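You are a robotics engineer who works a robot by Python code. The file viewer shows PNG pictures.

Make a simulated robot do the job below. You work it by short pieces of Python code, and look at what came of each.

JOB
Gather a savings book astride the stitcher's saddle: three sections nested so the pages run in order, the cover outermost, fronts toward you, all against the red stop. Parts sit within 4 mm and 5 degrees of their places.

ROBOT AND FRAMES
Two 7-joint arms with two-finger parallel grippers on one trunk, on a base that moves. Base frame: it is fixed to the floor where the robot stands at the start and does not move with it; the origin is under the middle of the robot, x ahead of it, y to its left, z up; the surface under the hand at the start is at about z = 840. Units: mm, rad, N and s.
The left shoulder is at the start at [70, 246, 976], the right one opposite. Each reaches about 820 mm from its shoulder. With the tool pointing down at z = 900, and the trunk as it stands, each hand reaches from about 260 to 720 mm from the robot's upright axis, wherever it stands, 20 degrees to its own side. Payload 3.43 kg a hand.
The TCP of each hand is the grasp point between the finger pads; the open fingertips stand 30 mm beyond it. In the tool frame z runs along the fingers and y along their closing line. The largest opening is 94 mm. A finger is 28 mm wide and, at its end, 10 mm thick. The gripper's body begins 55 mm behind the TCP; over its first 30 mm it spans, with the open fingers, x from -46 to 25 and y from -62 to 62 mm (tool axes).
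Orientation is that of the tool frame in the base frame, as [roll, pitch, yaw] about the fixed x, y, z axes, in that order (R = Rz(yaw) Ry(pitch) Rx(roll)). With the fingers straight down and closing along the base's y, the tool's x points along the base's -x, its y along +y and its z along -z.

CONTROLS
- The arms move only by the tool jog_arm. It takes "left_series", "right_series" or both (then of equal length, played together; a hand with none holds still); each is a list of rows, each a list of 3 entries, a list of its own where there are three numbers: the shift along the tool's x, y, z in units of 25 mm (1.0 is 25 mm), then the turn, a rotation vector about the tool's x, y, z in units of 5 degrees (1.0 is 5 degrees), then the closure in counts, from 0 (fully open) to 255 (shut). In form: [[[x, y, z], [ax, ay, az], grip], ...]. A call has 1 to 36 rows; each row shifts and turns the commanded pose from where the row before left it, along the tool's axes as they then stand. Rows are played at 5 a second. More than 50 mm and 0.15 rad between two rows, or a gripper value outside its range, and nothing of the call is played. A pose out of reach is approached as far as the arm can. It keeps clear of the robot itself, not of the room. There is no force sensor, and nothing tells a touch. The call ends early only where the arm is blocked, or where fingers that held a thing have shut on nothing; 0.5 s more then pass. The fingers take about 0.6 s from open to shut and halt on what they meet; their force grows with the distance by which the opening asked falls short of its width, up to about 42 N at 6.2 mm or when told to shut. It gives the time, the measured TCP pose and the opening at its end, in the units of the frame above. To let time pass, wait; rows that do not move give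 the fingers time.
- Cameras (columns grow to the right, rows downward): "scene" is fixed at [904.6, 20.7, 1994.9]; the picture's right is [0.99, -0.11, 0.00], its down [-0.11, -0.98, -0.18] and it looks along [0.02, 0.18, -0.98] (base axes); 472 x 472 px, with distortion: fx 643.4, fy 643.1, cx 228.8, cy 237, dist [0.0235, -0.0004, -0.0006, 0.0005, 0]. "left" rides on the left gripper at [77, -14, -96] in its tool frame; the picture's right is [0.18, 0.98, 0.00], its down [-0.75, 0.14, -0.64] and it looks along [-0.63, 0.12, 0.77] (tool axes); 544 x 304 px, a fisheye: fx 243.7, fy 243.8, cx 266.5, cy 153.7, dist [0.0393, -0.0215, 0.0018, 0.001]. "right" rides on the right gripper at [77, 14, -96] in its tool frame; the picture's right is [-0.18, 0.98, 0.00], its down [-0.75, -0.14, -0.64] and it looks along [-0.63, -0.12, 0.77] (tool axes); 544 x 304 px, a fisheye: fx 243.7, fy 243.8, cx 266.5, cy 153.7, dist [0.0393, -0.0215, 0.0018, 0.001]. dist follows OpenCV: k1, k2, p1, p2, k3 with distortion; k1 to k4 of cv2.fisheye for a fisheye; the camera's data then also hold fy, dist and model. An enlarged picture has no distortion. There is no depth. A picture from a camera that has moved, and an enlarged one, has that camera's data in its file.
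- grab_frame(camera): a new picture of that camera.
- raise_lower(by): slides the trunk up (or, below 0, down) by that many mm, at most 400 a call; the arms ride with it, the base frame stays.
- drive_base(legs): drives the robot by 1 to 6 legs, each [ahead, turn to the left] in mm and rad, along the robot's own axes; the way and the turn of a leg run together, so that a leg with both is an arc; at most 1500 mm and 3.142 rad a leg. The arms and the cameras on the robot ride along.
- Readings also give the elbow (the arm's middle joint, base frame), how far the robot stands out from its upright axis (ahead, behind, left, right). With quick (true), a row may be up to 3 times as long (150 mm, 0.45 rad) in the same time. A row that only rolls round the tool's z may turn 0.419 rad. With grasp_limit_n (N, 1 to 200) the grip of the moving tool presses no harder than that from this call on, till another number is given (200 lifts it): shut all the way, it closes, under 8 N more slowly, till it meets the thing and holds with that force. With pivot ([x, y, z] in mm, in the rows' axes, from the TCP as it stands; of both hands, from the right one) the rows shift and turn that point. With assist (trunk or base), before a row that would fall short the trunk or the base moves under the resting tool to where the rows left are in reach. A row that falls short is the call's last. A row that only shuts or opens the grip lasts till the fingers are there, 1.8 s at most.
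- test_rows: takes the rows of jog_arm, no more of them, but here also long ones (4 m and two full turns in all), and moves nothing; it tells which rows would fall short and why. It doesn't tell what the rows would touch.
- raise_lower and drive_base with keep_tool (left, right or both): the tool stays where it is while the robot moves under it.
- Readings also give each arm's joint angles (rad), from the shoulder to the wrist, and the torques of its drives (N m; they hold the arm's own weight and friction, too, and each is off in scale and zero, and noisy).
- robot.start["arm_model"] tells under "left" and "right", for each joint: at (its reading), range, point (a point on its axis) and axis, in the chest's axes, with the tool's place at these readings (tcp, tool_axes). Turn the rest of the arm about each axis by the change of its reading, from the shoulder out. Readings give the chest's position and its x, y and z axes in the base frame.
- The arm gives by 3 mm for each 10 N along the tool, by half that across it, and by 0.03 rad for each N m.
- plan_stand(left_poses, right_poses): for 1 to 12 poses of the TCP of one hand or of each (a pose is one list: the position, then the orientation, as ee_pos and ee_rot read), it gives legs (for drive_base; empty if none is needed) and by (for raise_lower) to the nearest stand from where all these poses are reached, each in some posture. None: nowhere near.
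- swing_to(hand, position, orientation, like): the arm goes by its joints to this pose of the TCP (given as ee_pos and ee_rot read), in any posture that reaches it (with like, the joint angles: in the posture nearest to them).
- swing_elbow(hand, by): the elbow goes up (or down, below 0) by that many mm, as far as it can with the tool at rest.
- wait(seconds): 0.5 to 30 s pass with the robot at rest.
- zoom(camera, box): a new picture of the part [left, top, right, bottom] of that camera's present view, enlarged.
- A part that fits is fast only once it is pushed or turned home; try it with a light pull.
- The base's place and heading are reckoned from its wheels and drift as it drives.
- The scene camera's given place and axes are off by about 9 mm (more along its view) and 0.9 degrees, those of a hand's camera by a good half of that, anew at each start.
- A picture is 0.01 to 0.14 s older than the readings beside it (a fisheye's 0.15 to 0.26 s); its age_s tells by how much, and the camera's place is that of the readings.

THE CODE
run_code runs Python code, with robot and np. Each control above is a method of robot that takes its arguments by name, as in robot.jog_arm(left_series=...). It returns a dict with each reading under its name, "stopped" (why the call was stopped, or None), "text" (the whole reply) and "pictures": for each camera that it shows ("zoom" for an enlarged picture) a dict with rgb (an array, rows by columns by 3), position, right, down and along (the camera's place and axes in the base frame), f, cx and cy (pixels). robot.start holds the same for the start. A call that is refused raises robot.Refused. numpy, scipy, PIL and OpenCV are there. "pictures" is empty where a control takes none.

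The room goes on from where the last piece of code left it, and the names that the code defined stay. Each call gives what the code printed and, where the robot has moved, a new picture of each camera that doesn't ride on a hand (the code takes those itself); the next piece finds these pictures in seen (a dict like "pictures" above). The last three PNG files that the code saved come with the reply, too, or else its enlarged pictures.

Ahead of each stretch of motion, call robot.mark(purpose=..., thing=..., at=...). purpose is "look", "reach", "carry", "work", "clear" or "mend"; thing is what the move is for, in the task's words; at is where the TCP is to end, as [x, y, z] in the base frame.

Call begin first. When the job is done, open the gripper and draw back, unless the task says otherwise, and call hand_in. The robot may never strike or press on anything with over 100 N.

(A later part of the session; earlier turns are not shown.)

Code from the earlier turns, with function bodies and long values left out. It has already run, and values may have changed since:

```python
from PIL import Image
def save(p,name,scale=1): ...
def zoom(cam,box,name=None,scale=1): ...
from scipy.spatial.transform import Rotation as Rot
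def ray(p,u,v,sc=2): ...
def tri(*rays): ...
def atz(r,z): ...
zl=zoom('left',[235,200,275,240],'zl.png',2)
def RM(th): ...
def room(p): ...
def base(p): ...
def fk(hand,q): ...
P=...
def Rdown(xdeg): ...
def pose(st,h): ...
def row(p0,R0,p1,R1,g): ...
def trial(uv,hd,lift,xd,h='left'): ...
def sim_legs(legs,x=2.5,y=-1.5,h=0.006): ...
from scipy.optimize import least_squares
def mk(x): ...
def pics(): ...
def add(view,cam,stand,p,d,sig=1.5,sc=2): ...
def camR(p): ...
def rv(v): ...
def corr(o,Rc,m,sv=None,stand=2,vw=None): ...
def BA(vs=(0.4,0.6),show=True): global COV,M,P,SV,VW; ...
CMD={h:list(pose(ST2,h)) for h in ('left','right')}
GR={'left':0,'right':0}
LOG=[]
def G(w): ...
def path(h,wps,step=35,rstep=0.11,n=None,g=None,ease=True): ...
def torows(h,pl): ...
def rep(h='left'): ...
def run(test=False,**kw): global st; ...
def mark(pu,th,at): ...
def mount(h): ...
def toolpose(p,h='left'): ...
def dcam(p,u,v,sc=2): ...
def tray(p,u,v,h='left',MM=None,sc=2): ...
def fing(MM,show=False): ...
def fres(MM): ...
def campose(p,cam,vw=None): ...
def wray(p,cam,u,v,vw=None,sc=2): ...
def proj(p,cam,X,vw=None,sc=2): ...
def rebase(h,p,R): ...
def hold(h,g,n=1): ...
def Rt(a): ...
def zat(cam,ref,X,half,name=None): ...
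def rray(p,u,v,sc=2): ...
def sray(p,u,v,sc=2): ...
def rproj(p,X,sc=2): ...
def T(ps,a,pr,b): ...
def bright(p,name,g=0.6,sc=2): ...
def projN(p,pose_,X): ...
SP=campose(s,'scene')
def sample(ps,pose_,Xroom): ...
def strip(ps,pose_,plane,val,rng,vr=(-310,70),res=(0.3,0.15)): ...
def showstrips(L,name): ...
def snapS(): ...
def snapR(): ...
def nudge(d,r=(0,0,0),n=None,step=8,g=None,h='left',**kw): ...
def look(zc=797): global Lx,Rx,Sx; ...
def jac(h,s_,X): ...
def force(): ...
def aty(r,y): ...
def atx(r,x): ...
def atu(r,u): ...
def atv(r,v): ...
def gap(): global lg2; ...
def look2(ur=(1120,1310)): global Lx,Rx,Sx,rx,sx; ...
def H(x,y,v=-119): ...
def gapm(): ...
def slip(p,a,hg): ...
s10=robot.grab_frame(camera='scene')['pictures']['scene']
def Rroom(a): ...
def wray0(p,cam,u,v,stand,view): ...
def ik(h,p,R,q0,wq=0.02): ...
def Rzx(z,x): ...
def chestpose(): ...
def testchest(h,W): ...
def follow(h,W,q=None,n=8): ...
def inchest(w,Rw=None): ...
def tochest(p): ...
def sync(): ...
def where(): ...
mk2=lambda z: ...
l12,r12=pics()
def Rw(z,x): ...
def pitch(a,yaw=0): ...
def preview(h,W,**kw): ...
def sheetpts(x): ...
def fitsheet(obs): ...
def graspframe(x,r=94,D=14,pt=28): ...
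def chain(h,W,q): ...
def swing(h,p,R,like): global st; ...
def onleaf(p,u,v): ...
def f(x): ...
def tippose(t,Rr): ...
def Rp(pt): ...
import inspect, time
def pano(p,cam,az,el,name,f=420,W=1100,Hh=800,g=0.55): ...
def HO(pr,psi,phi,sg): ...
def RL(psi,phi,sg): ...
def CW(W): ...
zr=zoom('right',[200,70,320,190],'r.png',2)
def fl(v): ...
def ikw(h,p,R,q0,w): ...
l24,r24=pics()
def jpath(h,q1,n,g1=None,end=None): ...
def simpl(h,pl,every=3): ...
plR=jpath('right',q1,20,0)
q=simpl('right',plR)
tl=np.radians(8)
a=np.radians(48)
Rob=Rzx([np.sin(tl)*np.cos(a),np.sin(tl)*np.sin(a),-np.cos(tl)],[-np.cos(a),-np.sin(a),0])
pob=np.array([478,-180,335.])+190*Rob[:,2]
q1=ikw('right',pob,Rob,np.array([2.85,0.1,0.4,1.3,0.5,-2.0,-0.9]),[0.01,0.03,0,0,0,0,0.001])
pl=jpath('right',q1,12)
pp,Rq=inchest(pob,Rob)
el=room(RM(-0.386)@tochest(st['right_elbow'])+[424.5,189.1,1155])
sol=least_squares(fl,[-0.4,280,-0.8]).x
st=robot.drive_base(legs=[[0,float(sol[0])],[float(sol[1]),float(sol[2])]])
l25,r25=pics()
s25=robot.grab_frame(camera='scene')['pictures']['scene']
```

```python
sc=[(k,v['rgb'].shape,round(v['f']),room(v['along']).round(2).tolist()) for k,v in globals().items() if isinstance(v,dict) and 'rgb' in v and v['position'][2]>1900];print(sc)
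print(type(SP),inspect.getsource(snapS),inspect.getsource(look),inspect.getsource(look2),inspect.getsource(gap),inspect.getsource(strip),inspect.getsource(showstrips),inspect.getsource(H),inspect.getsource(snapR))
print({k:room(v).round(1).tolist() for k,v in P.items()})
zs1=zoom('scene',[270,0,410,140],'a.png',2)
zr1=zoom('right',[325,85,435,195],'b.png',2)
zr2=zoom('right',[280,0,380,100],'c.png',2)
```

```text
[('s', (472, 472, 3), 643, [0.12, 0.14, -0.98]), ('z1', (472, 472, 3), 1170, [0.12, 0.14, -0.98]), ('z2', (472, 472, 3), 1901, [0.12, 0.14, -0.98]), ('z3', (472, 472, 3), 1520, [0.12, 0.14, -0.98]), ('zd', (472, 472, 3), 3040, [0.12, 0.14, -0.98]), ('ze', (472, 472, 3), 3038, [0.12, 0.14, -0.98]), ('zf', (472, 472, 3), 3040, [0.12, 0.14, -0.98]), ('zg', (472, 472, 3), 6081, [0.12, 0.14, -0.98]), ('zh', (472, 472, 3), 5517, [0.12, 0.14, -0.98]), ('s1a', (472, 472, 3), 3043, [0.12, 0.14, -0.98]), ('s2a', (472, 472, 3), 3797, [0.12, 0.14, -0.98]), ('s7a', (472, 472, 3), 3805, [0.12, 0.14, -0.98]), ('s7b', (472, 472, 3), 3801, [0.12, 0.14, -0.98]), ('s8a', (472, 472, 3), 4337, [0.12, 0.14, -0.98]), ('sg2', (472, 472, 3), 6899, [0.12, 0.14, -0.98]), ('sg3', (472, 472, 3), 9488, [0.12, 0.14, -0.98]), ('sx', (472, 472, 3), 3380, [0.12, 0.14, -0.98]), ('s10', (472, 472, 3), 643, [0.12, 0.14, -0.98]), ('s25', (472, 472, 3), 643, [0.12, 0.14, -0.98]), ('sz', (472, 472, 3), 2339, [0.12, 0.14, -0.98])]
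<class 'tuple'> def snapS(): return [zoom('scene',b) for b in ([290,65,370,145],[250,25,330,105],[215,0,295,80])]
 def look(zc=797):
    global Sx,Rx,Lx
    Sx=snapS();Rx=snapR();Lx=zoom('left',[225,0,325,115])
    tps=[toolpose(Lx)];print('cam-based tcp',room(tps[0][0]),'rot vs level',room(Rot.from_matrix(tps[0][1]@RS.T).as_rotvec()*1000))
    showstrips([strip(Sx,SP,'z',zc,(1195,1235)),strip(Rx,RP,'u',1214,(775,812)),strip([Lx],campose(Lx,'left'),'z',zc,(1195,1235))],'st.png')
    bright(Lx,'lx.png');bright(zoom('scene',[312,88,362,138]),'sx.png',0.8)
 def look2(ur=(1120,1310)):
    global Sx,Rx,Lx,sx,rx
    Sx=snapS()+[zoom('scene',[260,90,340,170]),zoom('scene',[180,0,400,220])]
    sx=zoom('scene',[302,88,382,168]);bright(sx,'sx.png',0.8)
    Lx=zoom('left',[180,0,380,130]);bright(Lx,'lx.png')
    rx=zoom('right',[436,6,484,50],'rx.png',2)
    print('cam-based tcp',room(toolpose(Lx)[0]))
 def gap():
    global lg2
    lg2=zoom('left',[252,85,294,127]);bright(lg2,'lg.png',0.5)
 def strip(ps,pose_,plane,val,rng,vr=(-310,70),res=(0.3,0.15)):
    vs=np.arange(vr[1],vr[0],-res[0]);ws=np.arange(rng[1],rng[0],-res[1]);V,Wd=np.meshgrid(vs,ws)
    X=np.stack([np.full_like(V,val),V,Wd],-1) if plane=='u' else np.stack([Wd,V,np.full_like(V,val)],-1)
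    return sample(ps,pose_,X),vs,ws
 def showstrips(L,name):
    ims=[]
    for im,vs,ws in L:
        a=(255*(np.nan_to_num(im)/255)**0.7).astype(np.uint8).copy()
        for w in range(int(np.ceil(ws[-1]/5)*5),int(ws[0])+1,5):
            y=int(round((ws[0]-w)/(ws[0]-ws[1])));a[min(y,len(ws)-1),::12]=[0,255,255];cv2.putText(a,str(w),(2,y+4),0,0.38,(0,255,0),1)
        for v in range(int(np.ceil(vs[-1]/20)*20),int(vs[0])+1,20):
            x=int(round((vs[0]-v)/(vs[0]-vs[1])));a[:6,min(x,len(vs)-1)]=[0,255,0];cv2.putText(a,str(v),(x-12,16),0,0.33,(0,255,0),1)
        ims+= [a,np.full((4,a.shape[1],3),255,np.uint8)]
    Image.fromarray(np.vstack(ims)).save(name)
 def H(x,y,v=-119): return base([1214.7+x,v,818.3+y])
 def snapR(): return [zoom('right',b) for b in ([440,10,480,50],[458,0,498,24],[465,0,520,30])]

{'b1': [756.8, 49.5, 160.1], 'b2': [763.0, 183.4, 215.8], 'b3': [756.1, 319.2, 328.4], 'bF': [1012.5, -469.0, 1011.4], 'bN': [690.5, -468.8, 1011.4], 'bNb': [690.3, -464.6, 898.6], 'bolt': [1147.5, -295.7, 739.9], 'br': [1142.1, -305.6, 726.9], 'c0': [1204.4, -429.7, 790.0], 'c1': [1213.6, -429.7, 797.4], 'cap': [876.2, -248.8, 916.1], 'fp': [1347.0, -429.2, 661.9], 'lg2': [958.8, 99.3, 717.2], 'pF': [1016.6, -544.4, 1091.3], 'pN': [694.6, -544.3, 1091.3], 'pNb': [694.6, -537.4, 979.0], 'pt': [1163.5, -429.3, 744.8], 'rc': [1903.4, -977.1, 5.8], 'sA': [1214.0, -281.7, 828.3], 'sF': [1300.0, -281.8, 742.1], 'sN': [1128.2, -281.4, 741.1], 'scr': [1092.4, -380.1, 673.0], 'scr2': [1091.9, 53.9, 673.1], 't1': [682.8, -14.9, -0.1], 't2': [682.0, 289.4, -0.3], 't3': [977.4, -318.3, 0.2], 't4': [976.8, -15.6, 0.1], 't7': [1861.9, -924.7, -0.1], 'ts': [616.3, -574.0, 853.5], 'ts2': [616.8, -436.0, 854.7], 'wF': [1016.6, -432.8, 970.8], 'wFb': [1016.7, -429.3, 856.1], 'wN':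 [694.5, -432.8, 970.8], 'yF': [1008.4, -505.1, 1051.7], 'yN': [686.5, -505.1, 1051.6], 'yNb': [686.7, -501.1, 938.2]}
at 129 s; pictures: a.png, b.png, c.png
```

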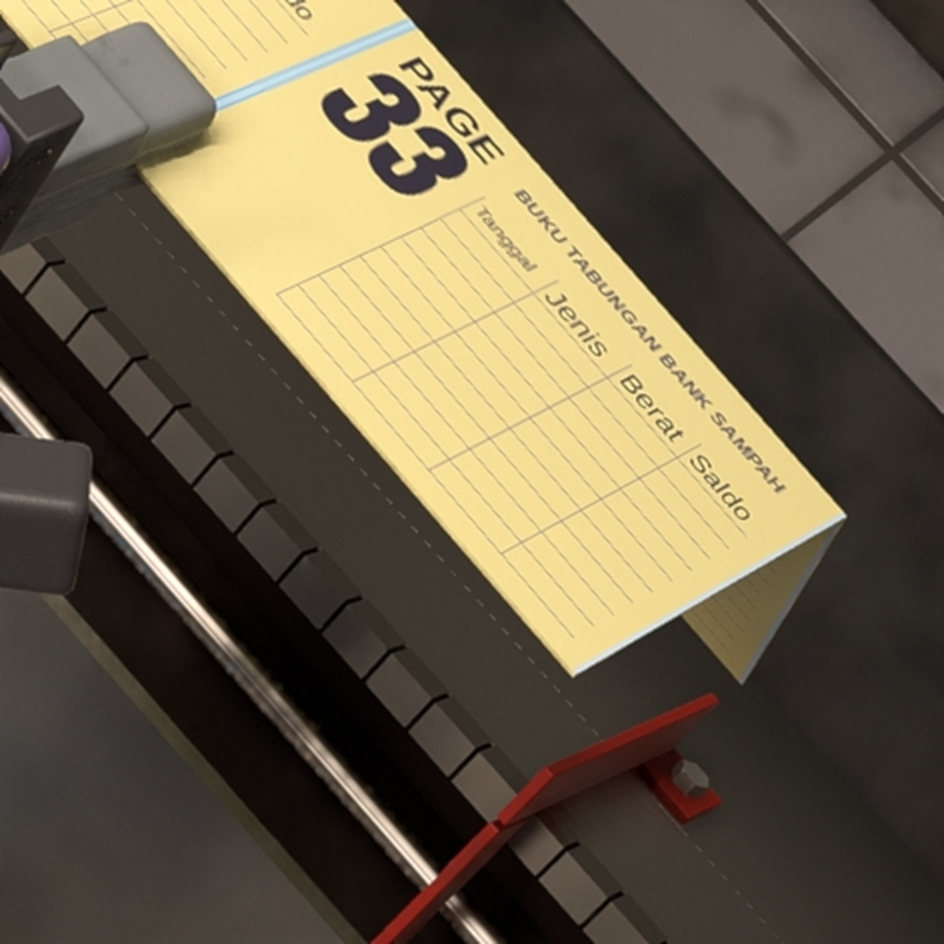

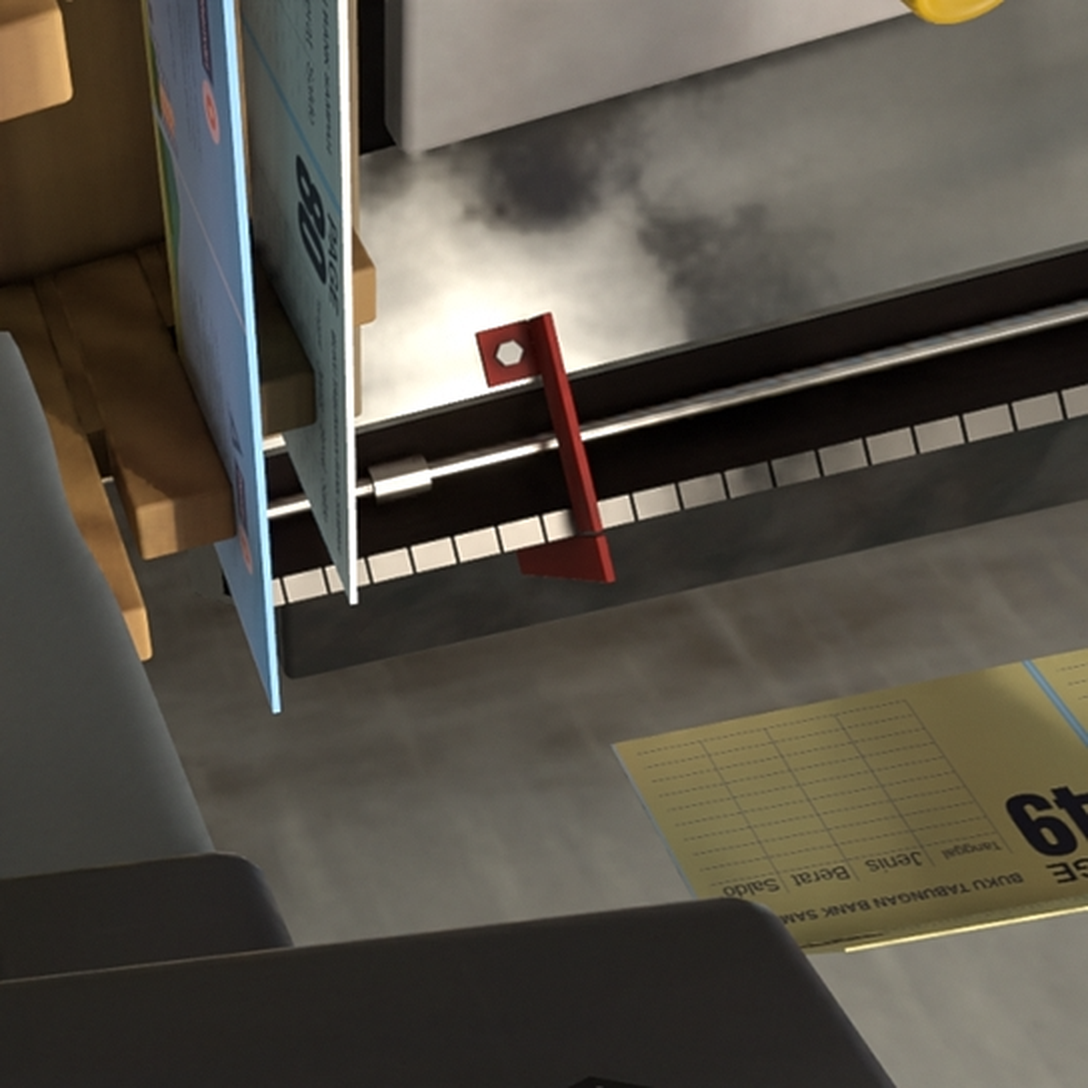

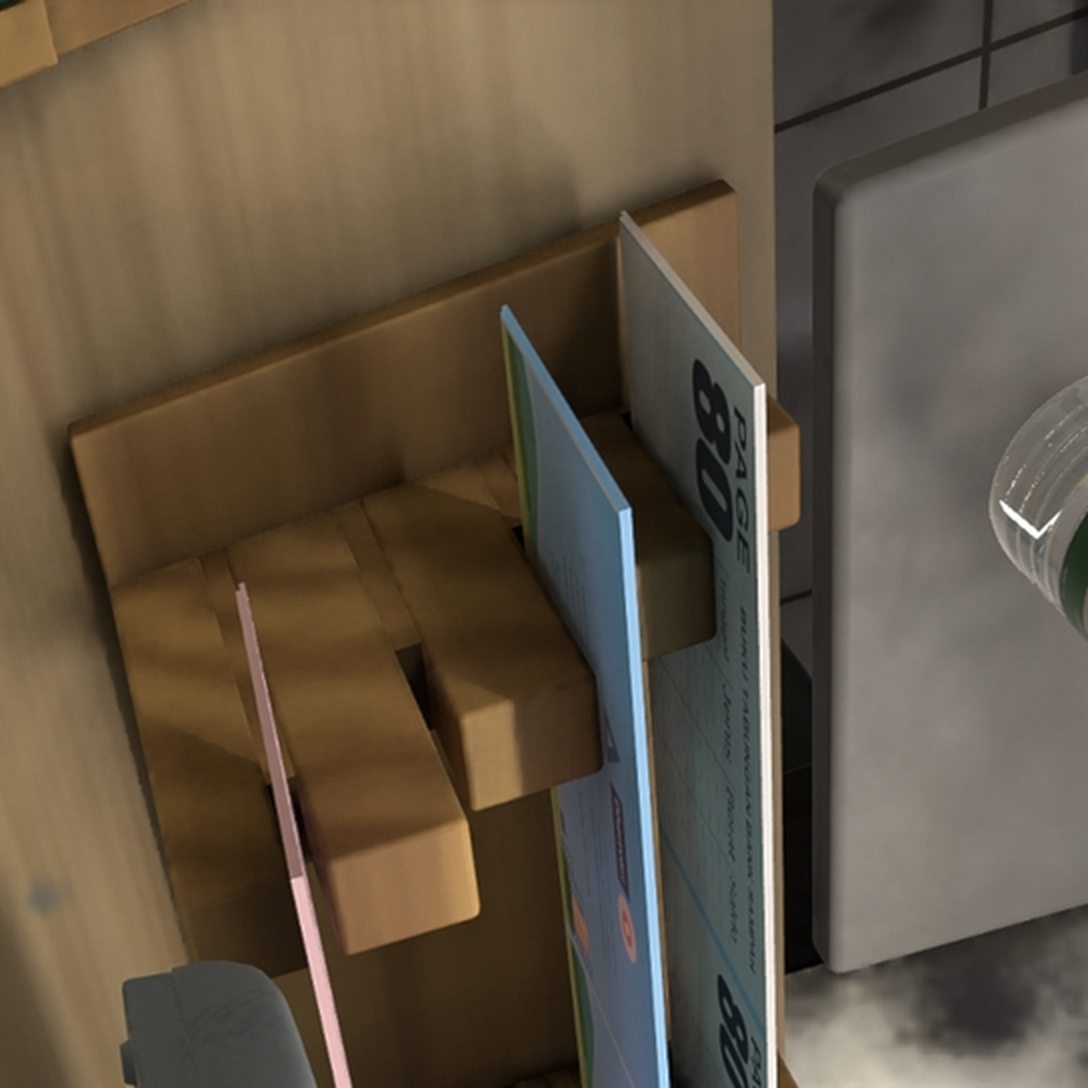

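```python
obs=[(zr1,'wF',353,603),(zr1,'bF',277,712),(zr1,'bolt',510,352),(zr1,'sN',546,314),(zr1,'sA',600,533),(zr1,'sF',610,581),(zr1,'br',476,332),(zr2,'wN',758,385),(zr2,'bN',626,511),(zr2,'pN',298,877),(zr2,'pNb',242,585),(zr2,'bNb',506,307)]
o0,Rc0=campose(zr1,'right')
print(zr1['position'],zr2['position'],np.array(zr1['along'])*1000,np.array(zr2['along'])*1000)
def res(v):
    o=o0+v[:3];Rc=rv(v[3:]/1000)@Rc0
    return np.concatenate([np.cross(P[k]-o,Rc@dcam(p,u,w,2)) for p,k,u,w in obs])
so=least_squares(res,np.zeros(6),loss='soft_l1');print('6dof',room(so.x[:3]),room(so.x[3:]),np.linalg.norm(so.fun.reshape(-1,3),axis=1))
RP=(o0+so.x[:3],rv(so.x[3:]/1000)@Rc0)
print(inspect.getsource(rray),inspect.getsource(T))
for p,k,u,w in obs: print(k,'new - old',room(atz(wray(p,'right',u,w),P[k][2])-P[k]))
pl_,Rl_=pose(st,'left')
X,e=tri(sray(zs1,742,684),rray(zr1,612,745));print('back corner',room(X),e)
X,e=tri(sray(zs1,576,676),rray(zr1,846,950));print('front corner',room(X),e,'kin',room(pl_+Rl_@[160.5,0,7]))
k=pl_+Rl_@[160.5,0,120];print('fold end',room(atz(sray(zs1,846,517),k[2])),'kin',room(k))
k=pl_+Rl_@[0,0,120];print('fold mid',room(atz(sray(zs1,411,24),k[2])),'kin',room(k))
print(room(Rl_[:,0])*1000,room(Rl_[:,2])*1000)
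a=np.abs(s25['rgb'].astype(int)-s10['rgb']).astype(np.uint8);im=np.stack([s25['rgb'][...,1],s10['rgb'][...,1],s10['rgb'][...,1]],-1)[190:430,:200];Image.fromarray(im).resize((800,960),Image.LANCZOS).save('d.png')
```

```text
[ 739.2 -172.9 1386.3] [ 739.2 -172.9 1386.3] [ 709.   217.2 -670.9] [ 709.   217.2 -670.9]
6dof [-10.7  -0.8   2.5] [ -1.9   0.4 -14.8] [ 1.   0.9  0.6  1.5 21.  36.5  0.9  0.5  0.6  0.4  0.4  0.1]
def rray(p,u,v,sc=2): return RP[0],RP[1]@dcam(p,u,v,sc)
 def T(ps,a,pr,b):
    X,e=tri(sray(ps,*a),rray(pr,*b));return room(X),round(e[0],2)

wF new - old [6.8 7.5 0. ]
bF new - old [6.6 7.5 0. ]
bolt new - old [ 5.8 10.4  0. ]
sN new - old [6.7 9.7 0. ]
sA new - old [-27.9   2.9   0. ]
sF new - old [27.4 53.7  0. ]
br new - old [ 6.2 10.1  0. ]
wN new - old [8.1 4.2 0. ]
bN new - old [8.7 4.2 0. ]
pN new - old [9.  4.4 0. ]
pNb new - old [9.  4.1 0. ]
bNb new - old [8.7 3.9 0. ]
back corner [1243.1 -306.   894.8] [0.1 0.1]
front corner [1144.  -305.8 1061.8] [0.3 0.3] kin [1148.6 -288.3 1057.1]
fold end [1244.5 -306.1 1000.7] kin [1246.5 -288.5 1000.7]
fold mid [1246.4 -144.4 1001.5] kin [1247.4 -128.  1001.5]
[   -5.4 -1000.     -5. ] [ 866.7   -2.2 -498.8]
at 129 s; pictures: d.png
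```

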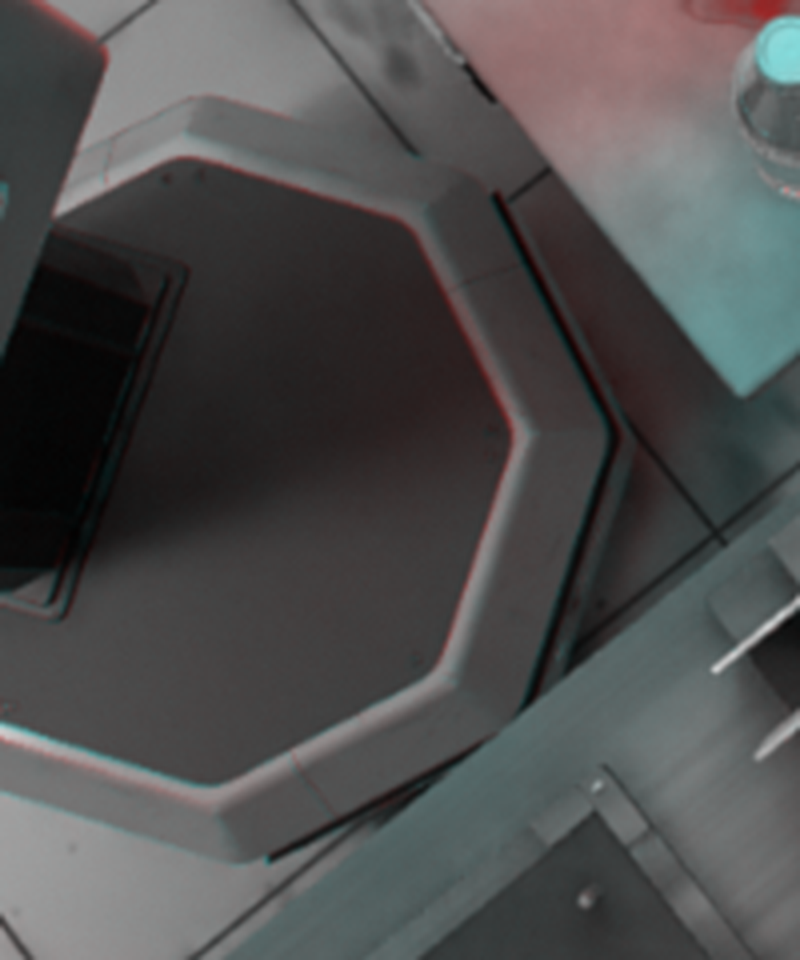

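```python
obs=[o for o in obs if o[1] not in('sA','sF')]+[(zr1,'sA',610,581)]
so=least_squares(res,np.zeros(6));print('6dof',room(so.x[:3]),room(so.x[3:]),np.linalg.norm(so.fun.reshape(-1,3),axis=1))
RP=(o0+so.x[:3],rv(so.x[3:]/1000)@Rc0)
DR=RM(-0.013);DC=base([1150,-290,0]);DT=base([-4.5,-11.5,0])
def o_(p): return DR@(np.array(p,float)-DC)+DC+DT
def n_(p): return DR.T@(np.array(p,float)-DC-DT)+DC
def pose(st,h): return o_(st[h+'_ee_pos']),DR@Rot.from_euler('xyz',st[h+'_ee_rot']).as_matrix()
def chestpose(): return o_(st['chest position']),DR@RM(st['robot x, y, heading'][2])
def campose(p,cam,vw=None):
    o,Rc=corr(np.array(p['position'],float),camR(p),M[cam],None,2,vw)
    return (o,Rc) if cam=='scene' else (o_(o),DR@Rc)
def toolpose(p,h='left'):
    pm,Rm=mount(h);R=camR(p)@Rm.T;return o_(p['position']-R@pm),DR@R
def mark(pu,th,at): robot.mark(purpose=pu,thing=th,at=[float(v) for v in n_(at)])
def swing(h,p,R,like):
    global st
    st=robot.swing_to(hand=h,position=[float(v) for v in n_(p)],orientation=[float(v) for v in Rot.from_matrix(DR.T@R).as_euler('xyz')],like=[float(v) for v in like])
    CMD[h]=[np.array(p,float),R];rep(h);print('stopped',st['stopped']);return not st['stopped']
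sync();rep('left')
for p,k,u,w in obs: print(k,room(atz(wray(p,'right',u,w),P[k][2])-P[k]),end='; ')
pl_,Rl_=pose(st,'left')
X,e=tri(sray(zs1,576,676),rray(zr1,846,950));print('\nfront corner in tool',Rl_.T@(X-pl_))
X,e=tri(sray(zs1,742,684),rray(zr1,612,745));print('back corner',room(X),'fold in tool',Rl_.T@(atz(sray(zs1,846,517),X[2]+110)-pl_))
def Rh(pt): return Rw(pitch(pt),[0,-1,0])
def foldat(u,v,z,pt): R=Rh(pt);return base([u,v,z])-R@[3,0,120],R
W=[foldat(1236,-112,935,14),foldat(1230,-108,880,5),foldat(1220,-108,835,0)]
preview('left',W,step=20,rstep=0.07)
preview('left',W+[foldat(1214,-118,799,-3),(foldat(1214,-118,799,-3)[0]+base([-40,0,0]),Rh(-3))],step=20,rstep=0.07)
```

```text
6dof [-10.4  -1.    2.3] [ -3.6   0.1 -11.3] [0.2 0.1 0.6 0.4 0.2 0.2 0.4 0.4 0.4 0.5 0.3]
left t 128.6 room [1141.  -139.2 1061.4] err [0. 0. 0.] rot err mrad [0. 0. 0.] w 0.1 q [2.7, -0.178, -0.646, 2.321, 0.236, 0.459, 1.677] chest z 1154.1
wF [ 0.5 -2.3  0. ]; bF [-0.1 -2.3  0. ]; bolt [ 1.4 -1.1  0. ]; sN [ 2.4 -1.6  0. ]; br [ 1.7 -1.4  0. ]; wN [ 1.9 -1.5  0. ]; bN [ 2.  -1.4  0. ]; pN [ 1.3 -1.2  0. ]; pNb [ 1.4 -1.6  0. ]; bNb [ 2.  -1.8  0. ]; sA [ 1.5 -2.4  0. ]; 
front corner in tool [165.7  -3.6   4.9]
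back corner [1243.1 -305.2  894.2] fold in tool [165.8  -3.5 119. ]
2 [1130.5 -122.2 1020.5] wrist [ 955.2 -121.3 1093.6] elbow [ 781.5 -178.  1375.3] [2.52, -0.15, -0.62, 2.39, 0.15, 0.85, 1.69] 0.0 0.0
5 [1120.3 -109.6  968.8] wrist [ 936.5 -109.6 1016.9] elbow [ 815.8 -225.4 1308. ] [2.22, -0.13, -0.57, 2.37, 0.17, 1.23, 1.72] 0.0 0.0
8 [1113.5 -106.   914.9] wrist [ 925.2 -106.   940.3] elbow [ 835.  -254.3 1227.7] [1.92, -0.13, -0.5, 2.24, 0.29, 1.48, 1.7] 0.0 0.0
11 [1105.4 -104.5  860.9] wrist [ 915.5 -104.6  868. ] elbow [ 841.  -261.7 1155.2] [1.67, -0.12, -0.45, 2.07, 0.4, 1.64, 1.66] 0.0 0.0
13 [1100. -105.  835.] wrist [ 910.  -105.1  835. ] elbow [ 840.3 -260.4 1124.3] [1.56, -0.12, -0.43, 1.98, 0.46, 1.69, 1.62] 0.0 0.0
14 every row is in reach
2 [1130.2 -121.7 1019. ] wrist [ 954.5 -120.8 1091.3] elbow [ 782.6 -179.4 1373.7] [2.51, -0.15, -0.62, 2.39, 0.15, 0.86, 1.69] 0.0 0.0
5 [1119.8 -109.1  965.4] wrist [ 935.6 -109.2 1011.9] elbow [ 817.4 -228.  1302.9] [2.2, -0.13, -0.56, 2.36, 0.18, 1.25, 1.72] 0.0 0.0
8 [1112.9 -105.8  909.4] wrist [ 924.3 -105.8  932.7] elbow [ 836.1 -255.9 1219.8] [1.89, -0.13, -0.5, 2.23, 0.3, 1.5, 1.7] 0.0 0.0
11 [1102.9 -103.8  853.5] wrist [ 912.9 -103.8  858.5] elbow [ 840.7 -261.8 1145.9] [1.63, -0.12, -0.44, 2.05, 0.42, 1.66, 1.65] 0.0 0.0
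14 [1095.3 -113.2  794.3] wrist [ 905.6 -113.2  784.7] elbow [ 836.8 -253.6 1081.8] [1.41, -0.11, -0.4, 1.8, 0.53, 1.75, 1.55] 0.0 0.0
17 [1054.2 -115.   792.7] wrist [ 864.4 -115.1  782.7] elbow [ 816.  -263.6 1079.9] [1.41, -0.19, -0.35, 1.87, 0.58, 1.82, 1.54] 0.0 0.0
18 every row is in reach
at 129 s; pictures: scene
```

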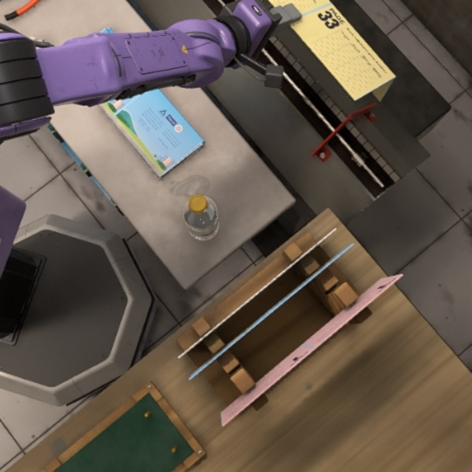

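```python
c,C=chestpose()
def foldat(u,v,z,pt): R=Rh(pt);return base([u,v,z])-R@[5,-1.5,119],R
def segd(a,b,X):
    t=np.clip((X-a)@(b-a)/((b-a)@(b-a)),0,1);return np.linalg.norm(a+t*(b-a)-X)
def botd(q):
    pts=[c+C@p for p in fk('left',q)[2]];return round(min(min(segd(pts[i],pts[i+1],base([876,-249,z]))-r for i in (3,4,5)) for z,r in [(916,15),(850,33),(780,33)]))
pF_,RF_=foldat(1214,-118,799,0)
q=np.array([1.41,-0.11,-0.4,1.8,0.53,1.75,1.55])
for j2 in [-0.1,0.2,0.4,0.6,0.8]:
    q[1]=j2;q=ikw('left',C.T@(pF_-c),C.T@RF_,q,[0,0.3,0,0,0,0,0]);print(q.round(2).tolist(),'elbow',room(c+C@fk('left',q)[2][3]),'axis to bottle',botd(q))
pP,RP_=foldat(1238,-106,945,14)
for j2 in [0.2,0.4,0.6]:
    q1=ikw('left',C.T@(pP-c),C.T@RP_,np.array([2.3,j2,-0.3,2.37,-0.4,1.2,1.9]),[0,0.3,0,0,0,0,0]);print('pre',q1.round(2).tolist(),room(c+C@fk('left',q1)[2][3]))
    q=q1
    for t in np.linspace(0,1,9):
        p,R=foldat(1238-24*t,-106-12*t,945-146*t,14*(1-t));q,e,er=ik('left',C.T@(p-c),C.T@R,q)
    print('   end',q.round(2).tolist(),room(c+C@fk('left',q)[2][3]),botd(q))
    print('   ',[(room(p+R@[166,0,119])-[0,0,110]).round().astype(int).tolist() for p,R,g in jpath('left',q1,8,end=(pP,RP_))])
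    print('   ',[(room(p+R@[-156,0,119])-[0,0,110]).round().astype(int).tolist() for p,R,g in jpath('left',q1,8,end=(pP,RP_))])
```

```text
[1.46, -0.1, -0.39, 1.85, 0.49, 1.71, 1.57] elbow [ 841.3 -254.6 1095.2] axis to bottle 44
[1.55, 0.2, -0.2, 1.85, 0.1, 2.01, 1.25] elbow [ 907.4 -207.8 1119.6] axis to bottle 81
[1.58, 0.4, -0.08, 1.85, -0.17, 2.18, 1.01] elbow [ 941.6 -166.  1127. ] axis to bottle 96
[1.58, 0.6, 0.05, 1.85, -0.46, 2.33, 0.76] elbow [ 966.8 -118.2 1127.5] axis to bottle 107
[1.55, 0.8, 0.2, 1.85, -0.74, 2.42, 0.52] elbow [ 982.   -66.3 1120.9] axis to bottle 107
pre [2.41, 0.2, -0.51, 2.38, 0.02, 1.44, 1.33] [ 873.2 -141.1 1345.3]
   end [1.54, 0.15, -0.22, 1.85, 0.16, 1.97, 1.3] [ 898.4 -216.3 1116.9] 75
    [[1242, -307, 885], [1243, -307, 874], [1243, -305, 863], [1243, -300, 854], [1242, -294, 846], [1240, -285, 840], [1239, -273, 835], [1238, -267, 834]]
    [[1250, 15, 887], [1255, 15, 876], [1258, 17, 866], [1258, 21, 857], [1255, 28, 849], [1250, 37, 842], [1242, 49, 836], [1238, 55, 834]]
pre [2.52, 0.4, -0.48, 2.38, -0.08, 1.54, 1.1] [ 899.3  -83.  1351.3]
   end [1.57, 0.31, -0.13, 1.85, -0.05, 2.11, 1.12] [ 927.7 -185.2 1124.6] 91
    [[1241, -308, 885], [1241, -309, 872], [1240, -307, 862], [1239, -304, 853], [1238, -297, 845], [1238, -288, 840], [1238, -274, 835], [1238, -267, 834]]
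    [[1252, 14, 887], [1259, 13, 876], [1263, 14, 865], [1264, 17, 856], [1261, 24, 849], [1254, 34, 842], [1244, 48, 836], [1238, 55, 834]]
pre [2.64, 0.6, -0.49, 2.38, -0.18, 1.63, 0.87] [ 918.8  -22.8 1344.2]
   end [1.58, 0.48, -0.03, 1.85, -0.28, 2.24, 0.92] [ 952.3 -148.4 1128. ] 101
    [[1241, -308, 885], [1239, -308, 872], [1238, -308, 861], [1237, -305, 853], [1236, -299, 846], [1236, -289, 841], [1237, -275, 836], [1238, -267, 834]]
    [[1253, 14, 887], [1263, 13, 876], [1269, 13, 867], [1270, 16, 858], [1267, 22, 851], [1259, 32, 844], [1245, 47, 837], [1238, 55, 834]]
at 129 s; pictures: none, as the robot has not moved
```

```python
pP,RP_=foldat(1240,-107,960,15)
q1=ikw('left',C.T@(pP-c),C.T@RP_,np.array([2.6,0.45,-0.48,2.37,-0.1,1.5,1.05]),[0,0.3,0,0,0,0,0])
mark('carry','yellow section (pages 33-64) onto the saddle',foldat(1214,-118,799,0)[0])
swing('left',pP,RP_,q1);where()
q=simpl('left',path('left',[foldat(1232,-108,885,6),foldat(1219,-110,835,1),foldat(1214,-118,799,0)],step=16,rstep=0.06));print(botd(q))
def lookY():
    global zs,zr,zl
    zl=robot.grab_frame(camera='left')['pictures']['left'];bright(zl,'l.png',0.8)
    zs=zoom('scene',[220,0,400,180],'a.png',2);zr=zoom('right',[365,70,495,175],'b.png',2)
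lookY()
```

```text
left t 130.5 room [1124.3 -102.   988.9] err [-0.4  0.  -0.5] rot err mrad [ 2.  -1.6  1.6] w 0.1 q [2.646, 0.445, -0.508, 2.4, -0.068, 1.491, 1.007] chest z 1155.2
stopped None
stand [455.8 -80.9   0. ] -55.7 chest z 1155.2 out [542.0, 272.0, 582.0, 335.0] stopped None
left tcp [1126.2  -90.8  988.9] elbow [ 896.1  -42.3 1369.2] [2.646, 0.445, -0.508, 2.4, -0.068, 1.491, 1.007]
right tcp [ 600.7 -584.9 1303. ] elbow [ 322.1 -366.4 1429.7] [2.929, 0.117, 0.326, 1.309, 0.496, -1.873, 0.051]
2 [1121.4 -102.2  952.3] wrist [ 935.1 -102.2  989.4] elbow [ 921.5  -87.  1324.5] [2.4, 0.47, -0.42, 2.33, -0.15, 1.7, 1.04] 0.0 0.0
5 [1115.3 -102.8  907.4] wrist [ 926.7 -102.9  930.6] elbow [ 940.3 -126.1 1265.3] [2.12, 0.45, -0.31, 2.22, -0.18, 1.91, 1.06] 0.0 0.0
8 [1105.6 -103.   862.9] wrist [ 915.8 -103.   872.4] elbow [ 944.  -156.  1202.8] [1.86, 0.41, -0.22, 2.08, -0.17, 2.07, 1.07] 0.0 0.0
11 [1097.9 -108.1  818.8] wrist [ 907.9 -108.2  820.1] elbow [ 939.6 -169.8 1148.6] [1.66, 0.38, -0.13, 1.92, -0.14, 2.15, 1.06] 0.0 0.0
13 [1095.  -113.   797.5] wrist [ 905.  -113.1  797.5] elbow [ 936.4 -172.1 1126.5] [1.57, 0.37, -0.09, 1.84, -0.13, 2.16, 1.05] 0.0 0.0
93
at 130 s; pictures: scene, l.png, a.png, b.png
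```

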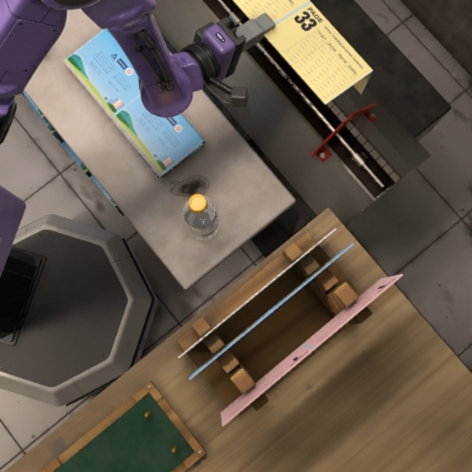

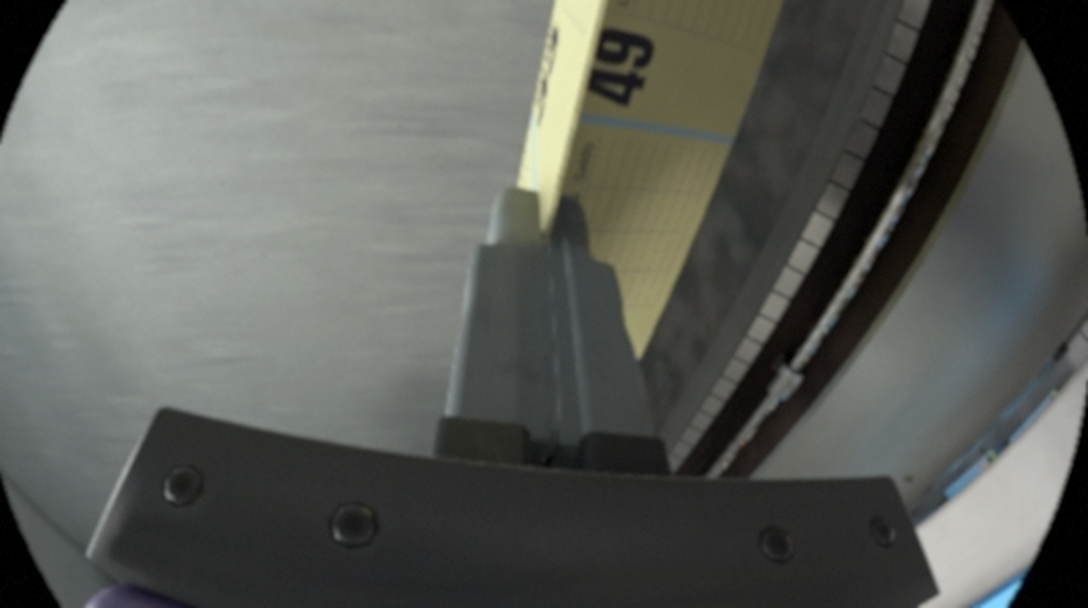

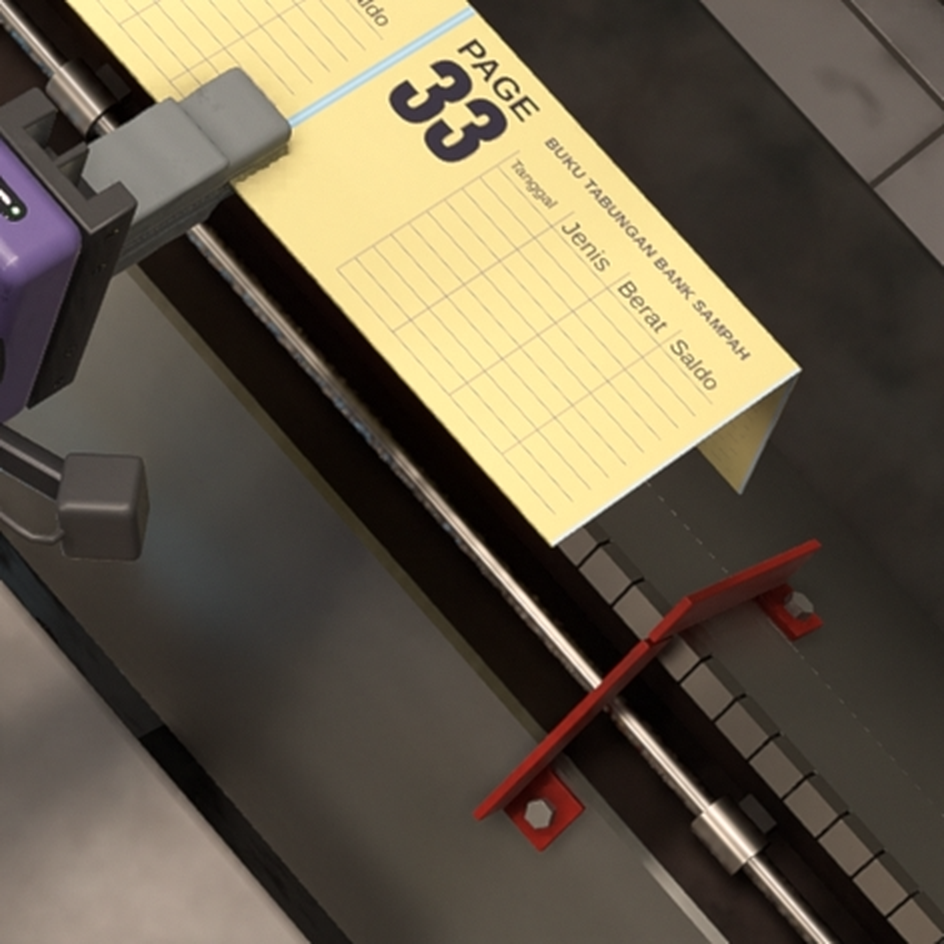

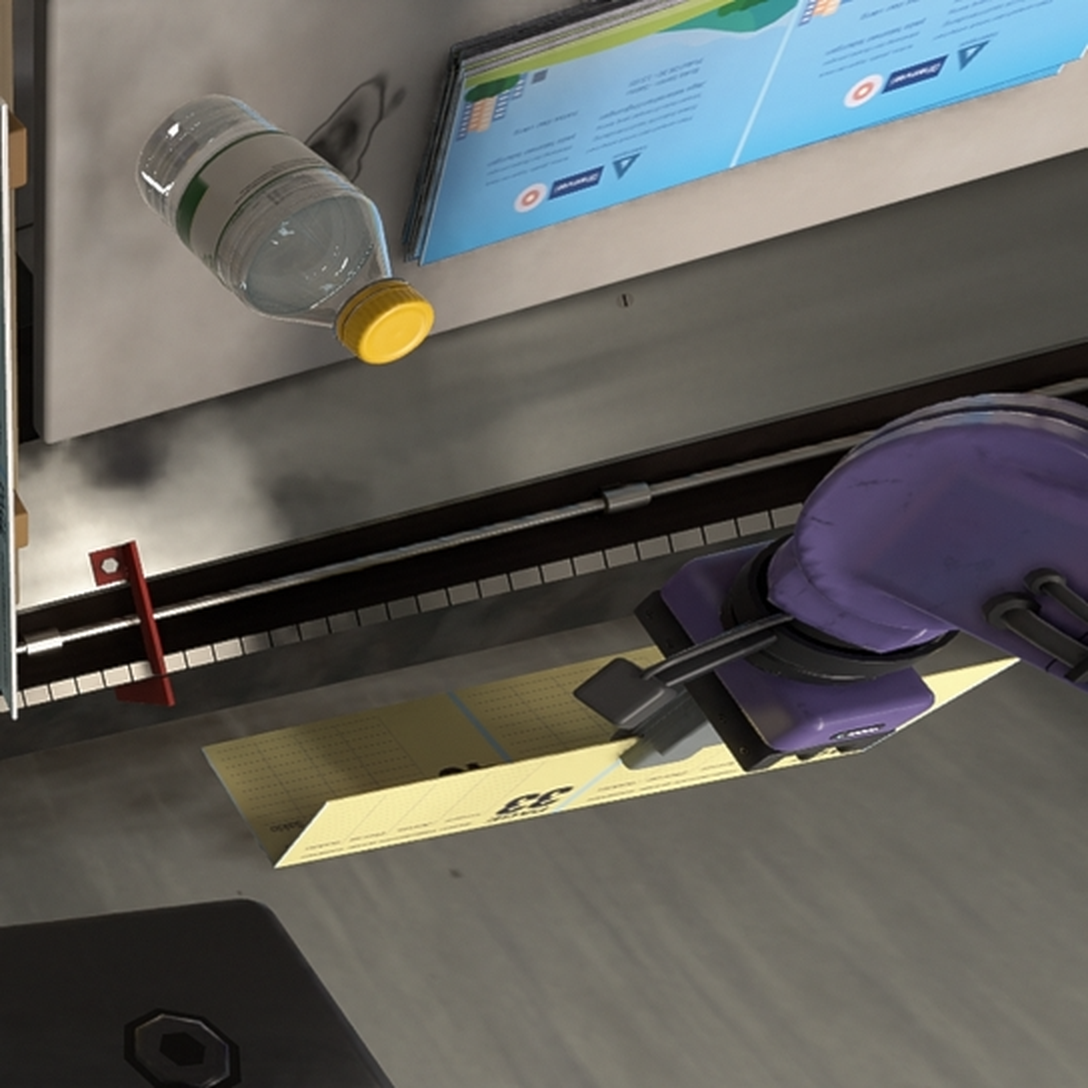

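```python
for nm,a_,b_ in [('fold end',(801,369),(275,867)),('front corner',(554,546),(328,801)),('back corner',(741,492),(202,747)),('fold mid',(470,8),(558,810)),('bolt',(538,814),(110,566)),('cam corner',(140,558),(574,693))]: print(nm,T(zs,a_,zr,b_))
p,R=CMD['left'];print('kin',room(p+R@[165.5,-1.5,119]),room(p+R@[165.5,-1.5,6]),room(p+R@[5,-1.5,119]))
```

```text
fold end (array([1242.2, -266. ,  959.2]), np.float64(0.75))
front corner (array([1131.6, -266.9,  989. ]), np.float64(1.06))
back corner (array([1246.7, -265.2,  846.8]), np.float64(0.76))
fold mid (array([1240.6, -103.7,  959.4]), np.float64(1.06))
bolt (array([1146.5, -295.2,  741.3]), np.float64(0.35))
cam corner (array([1019.5, -200.9, 1031.1]), np.float64(0.9))
kin [1240.  -267.5  960. ] [1130.9 -267.5  989.2] [1240. -107.  960.]
at 130 s; pictures: none, as the robot has not moved
```

```python
def Rh(pt): return RM(-0.007)@Rw(pitch(pt),[0,-1,0])
def foldat(u,v,z,pt): R=Rh(pt);return base([u,v,z])-R@[4,-1,119.5],R
run(left=path('left',[foldat(1233,-109,885,6),foldat(1220,-112,838,1),foldat(1215,-114,814,0)],step=16,rstep=0.06))
print(botd(np.array(st['left_joint angles'])))
lookY()
```

```text
left t 133.4 room [1096.  -110.3  813.7] err [ 0.4 -1.1  0.7] rot err mrad [0.  7.2 4.6] w 0.1 q [1.641, 0.389, -0.117, 1.911, -0.166, 2.169, 1.038] chest z 1155.2
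102
at 133 s; pictures: scene, l.png, a.png, b.png
```

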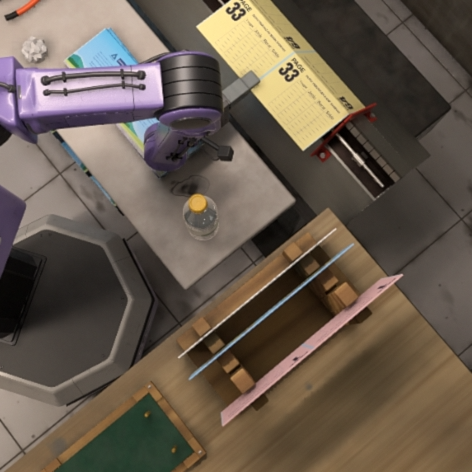

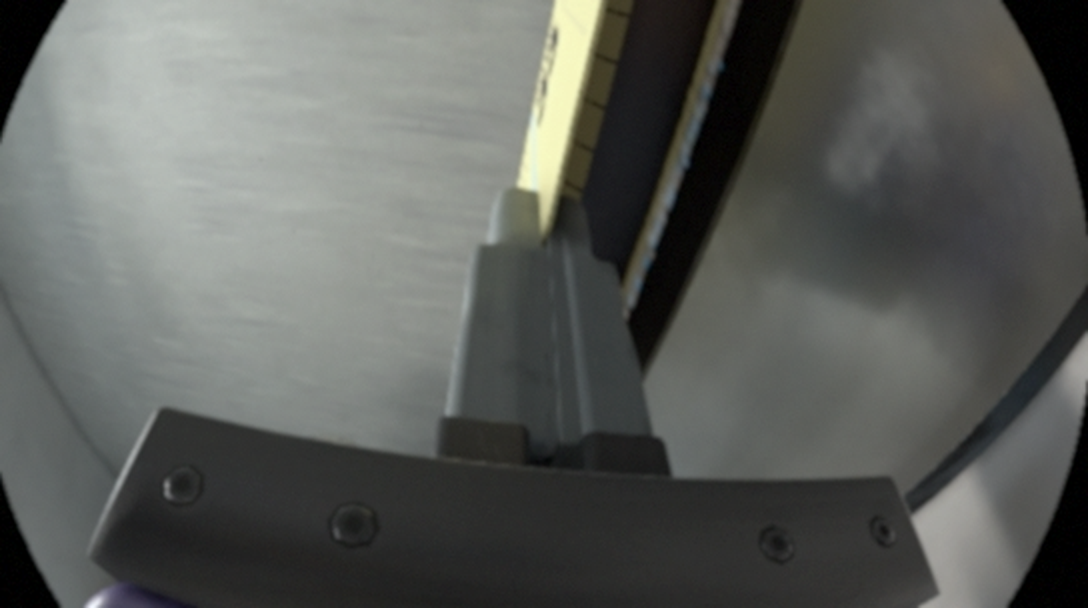

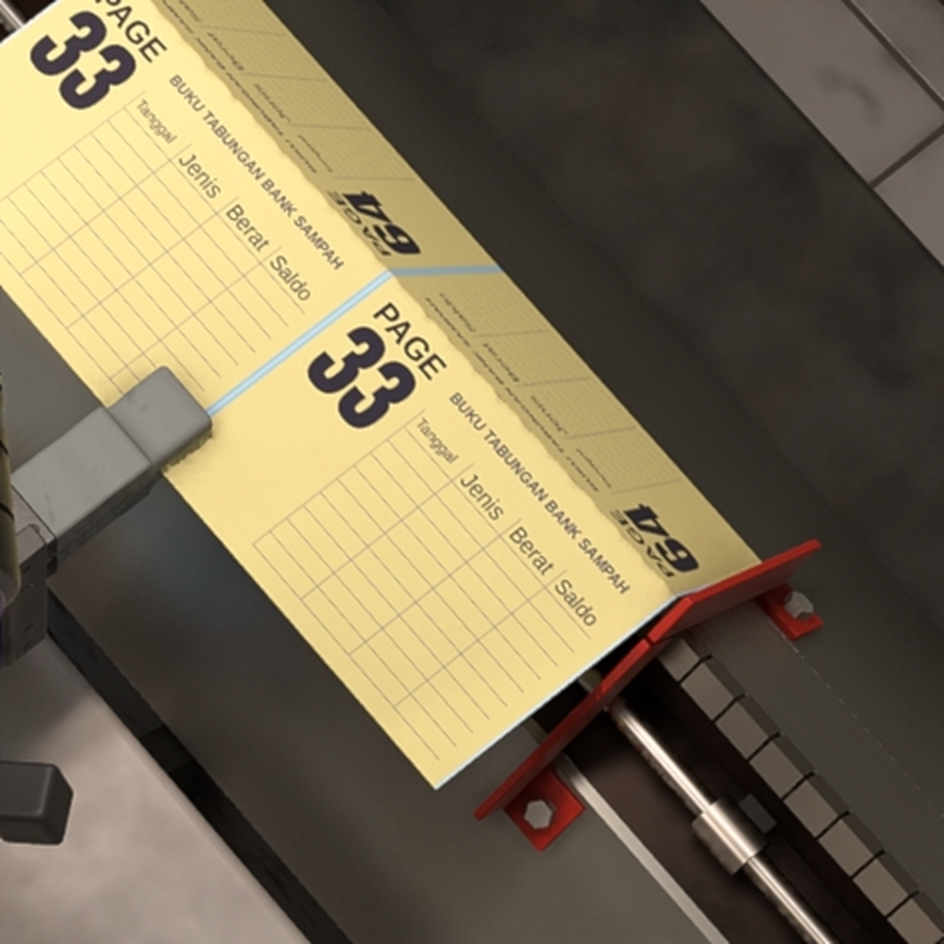

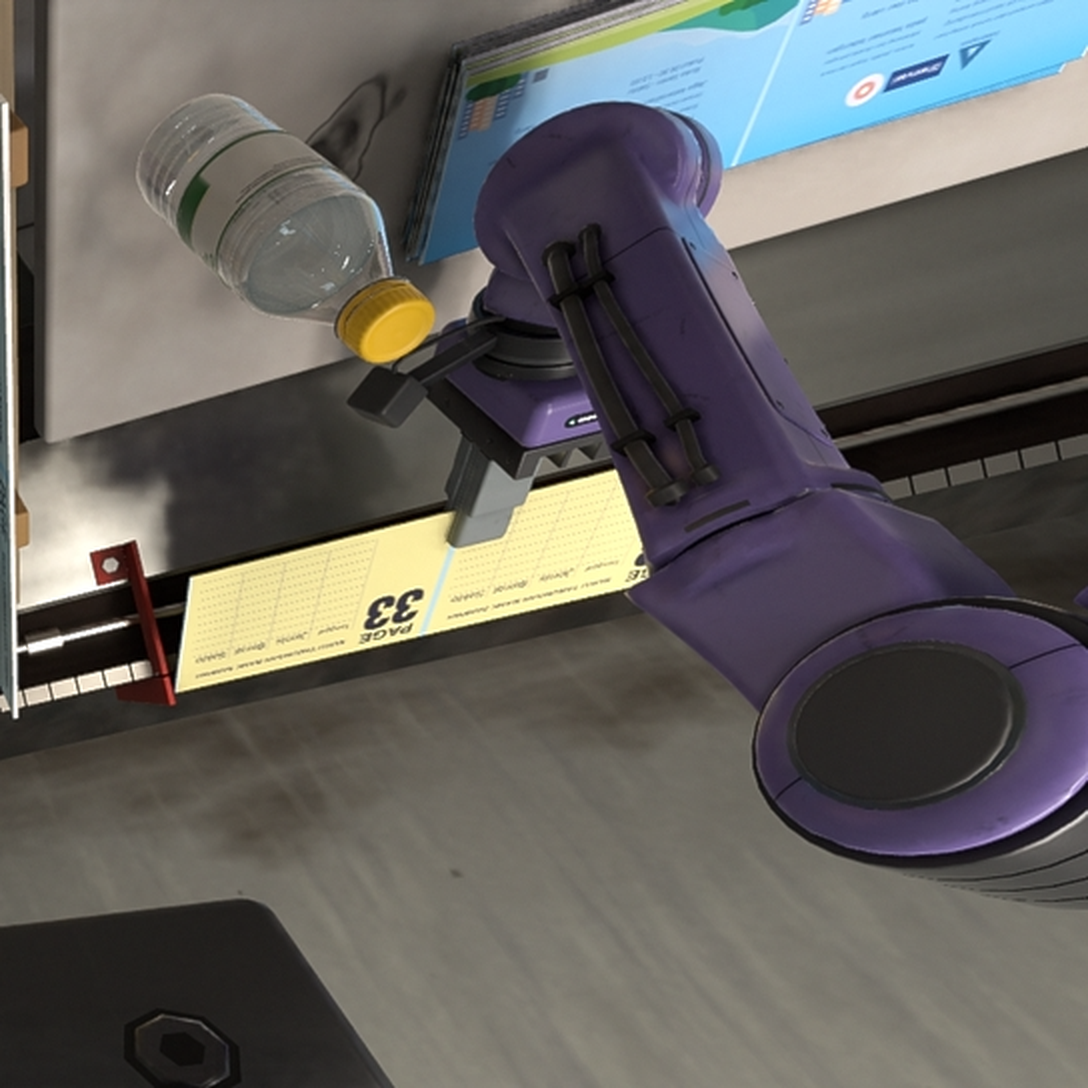

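```python
for nm,a_,b_ in [('fold end',(676,598),(175,692)),('front corner',(439,789),(190,576)),('fold mid',(389,273),(423,634))]: print(nm,T(zs,a_,zr,b_))
za=zoom('scene',[295,95,365,165],'a.png',2);zb=zoom('right',[372,122,408,158],'b.png',2);zc=zoom('scene',[185,0,265,80],'c.png',2)
```

```text
fold end (array([1214.5, -275. ,  816.8]), np.float64(1.15))
front corner (array([1102.6, -274.7,  814.8]), np.float64(1.62))
fold mid (array([1214.4, -113.8,  817. ]), np.float64(1.58))
at 133 s; pictures: a.png, b.png, c.png
```

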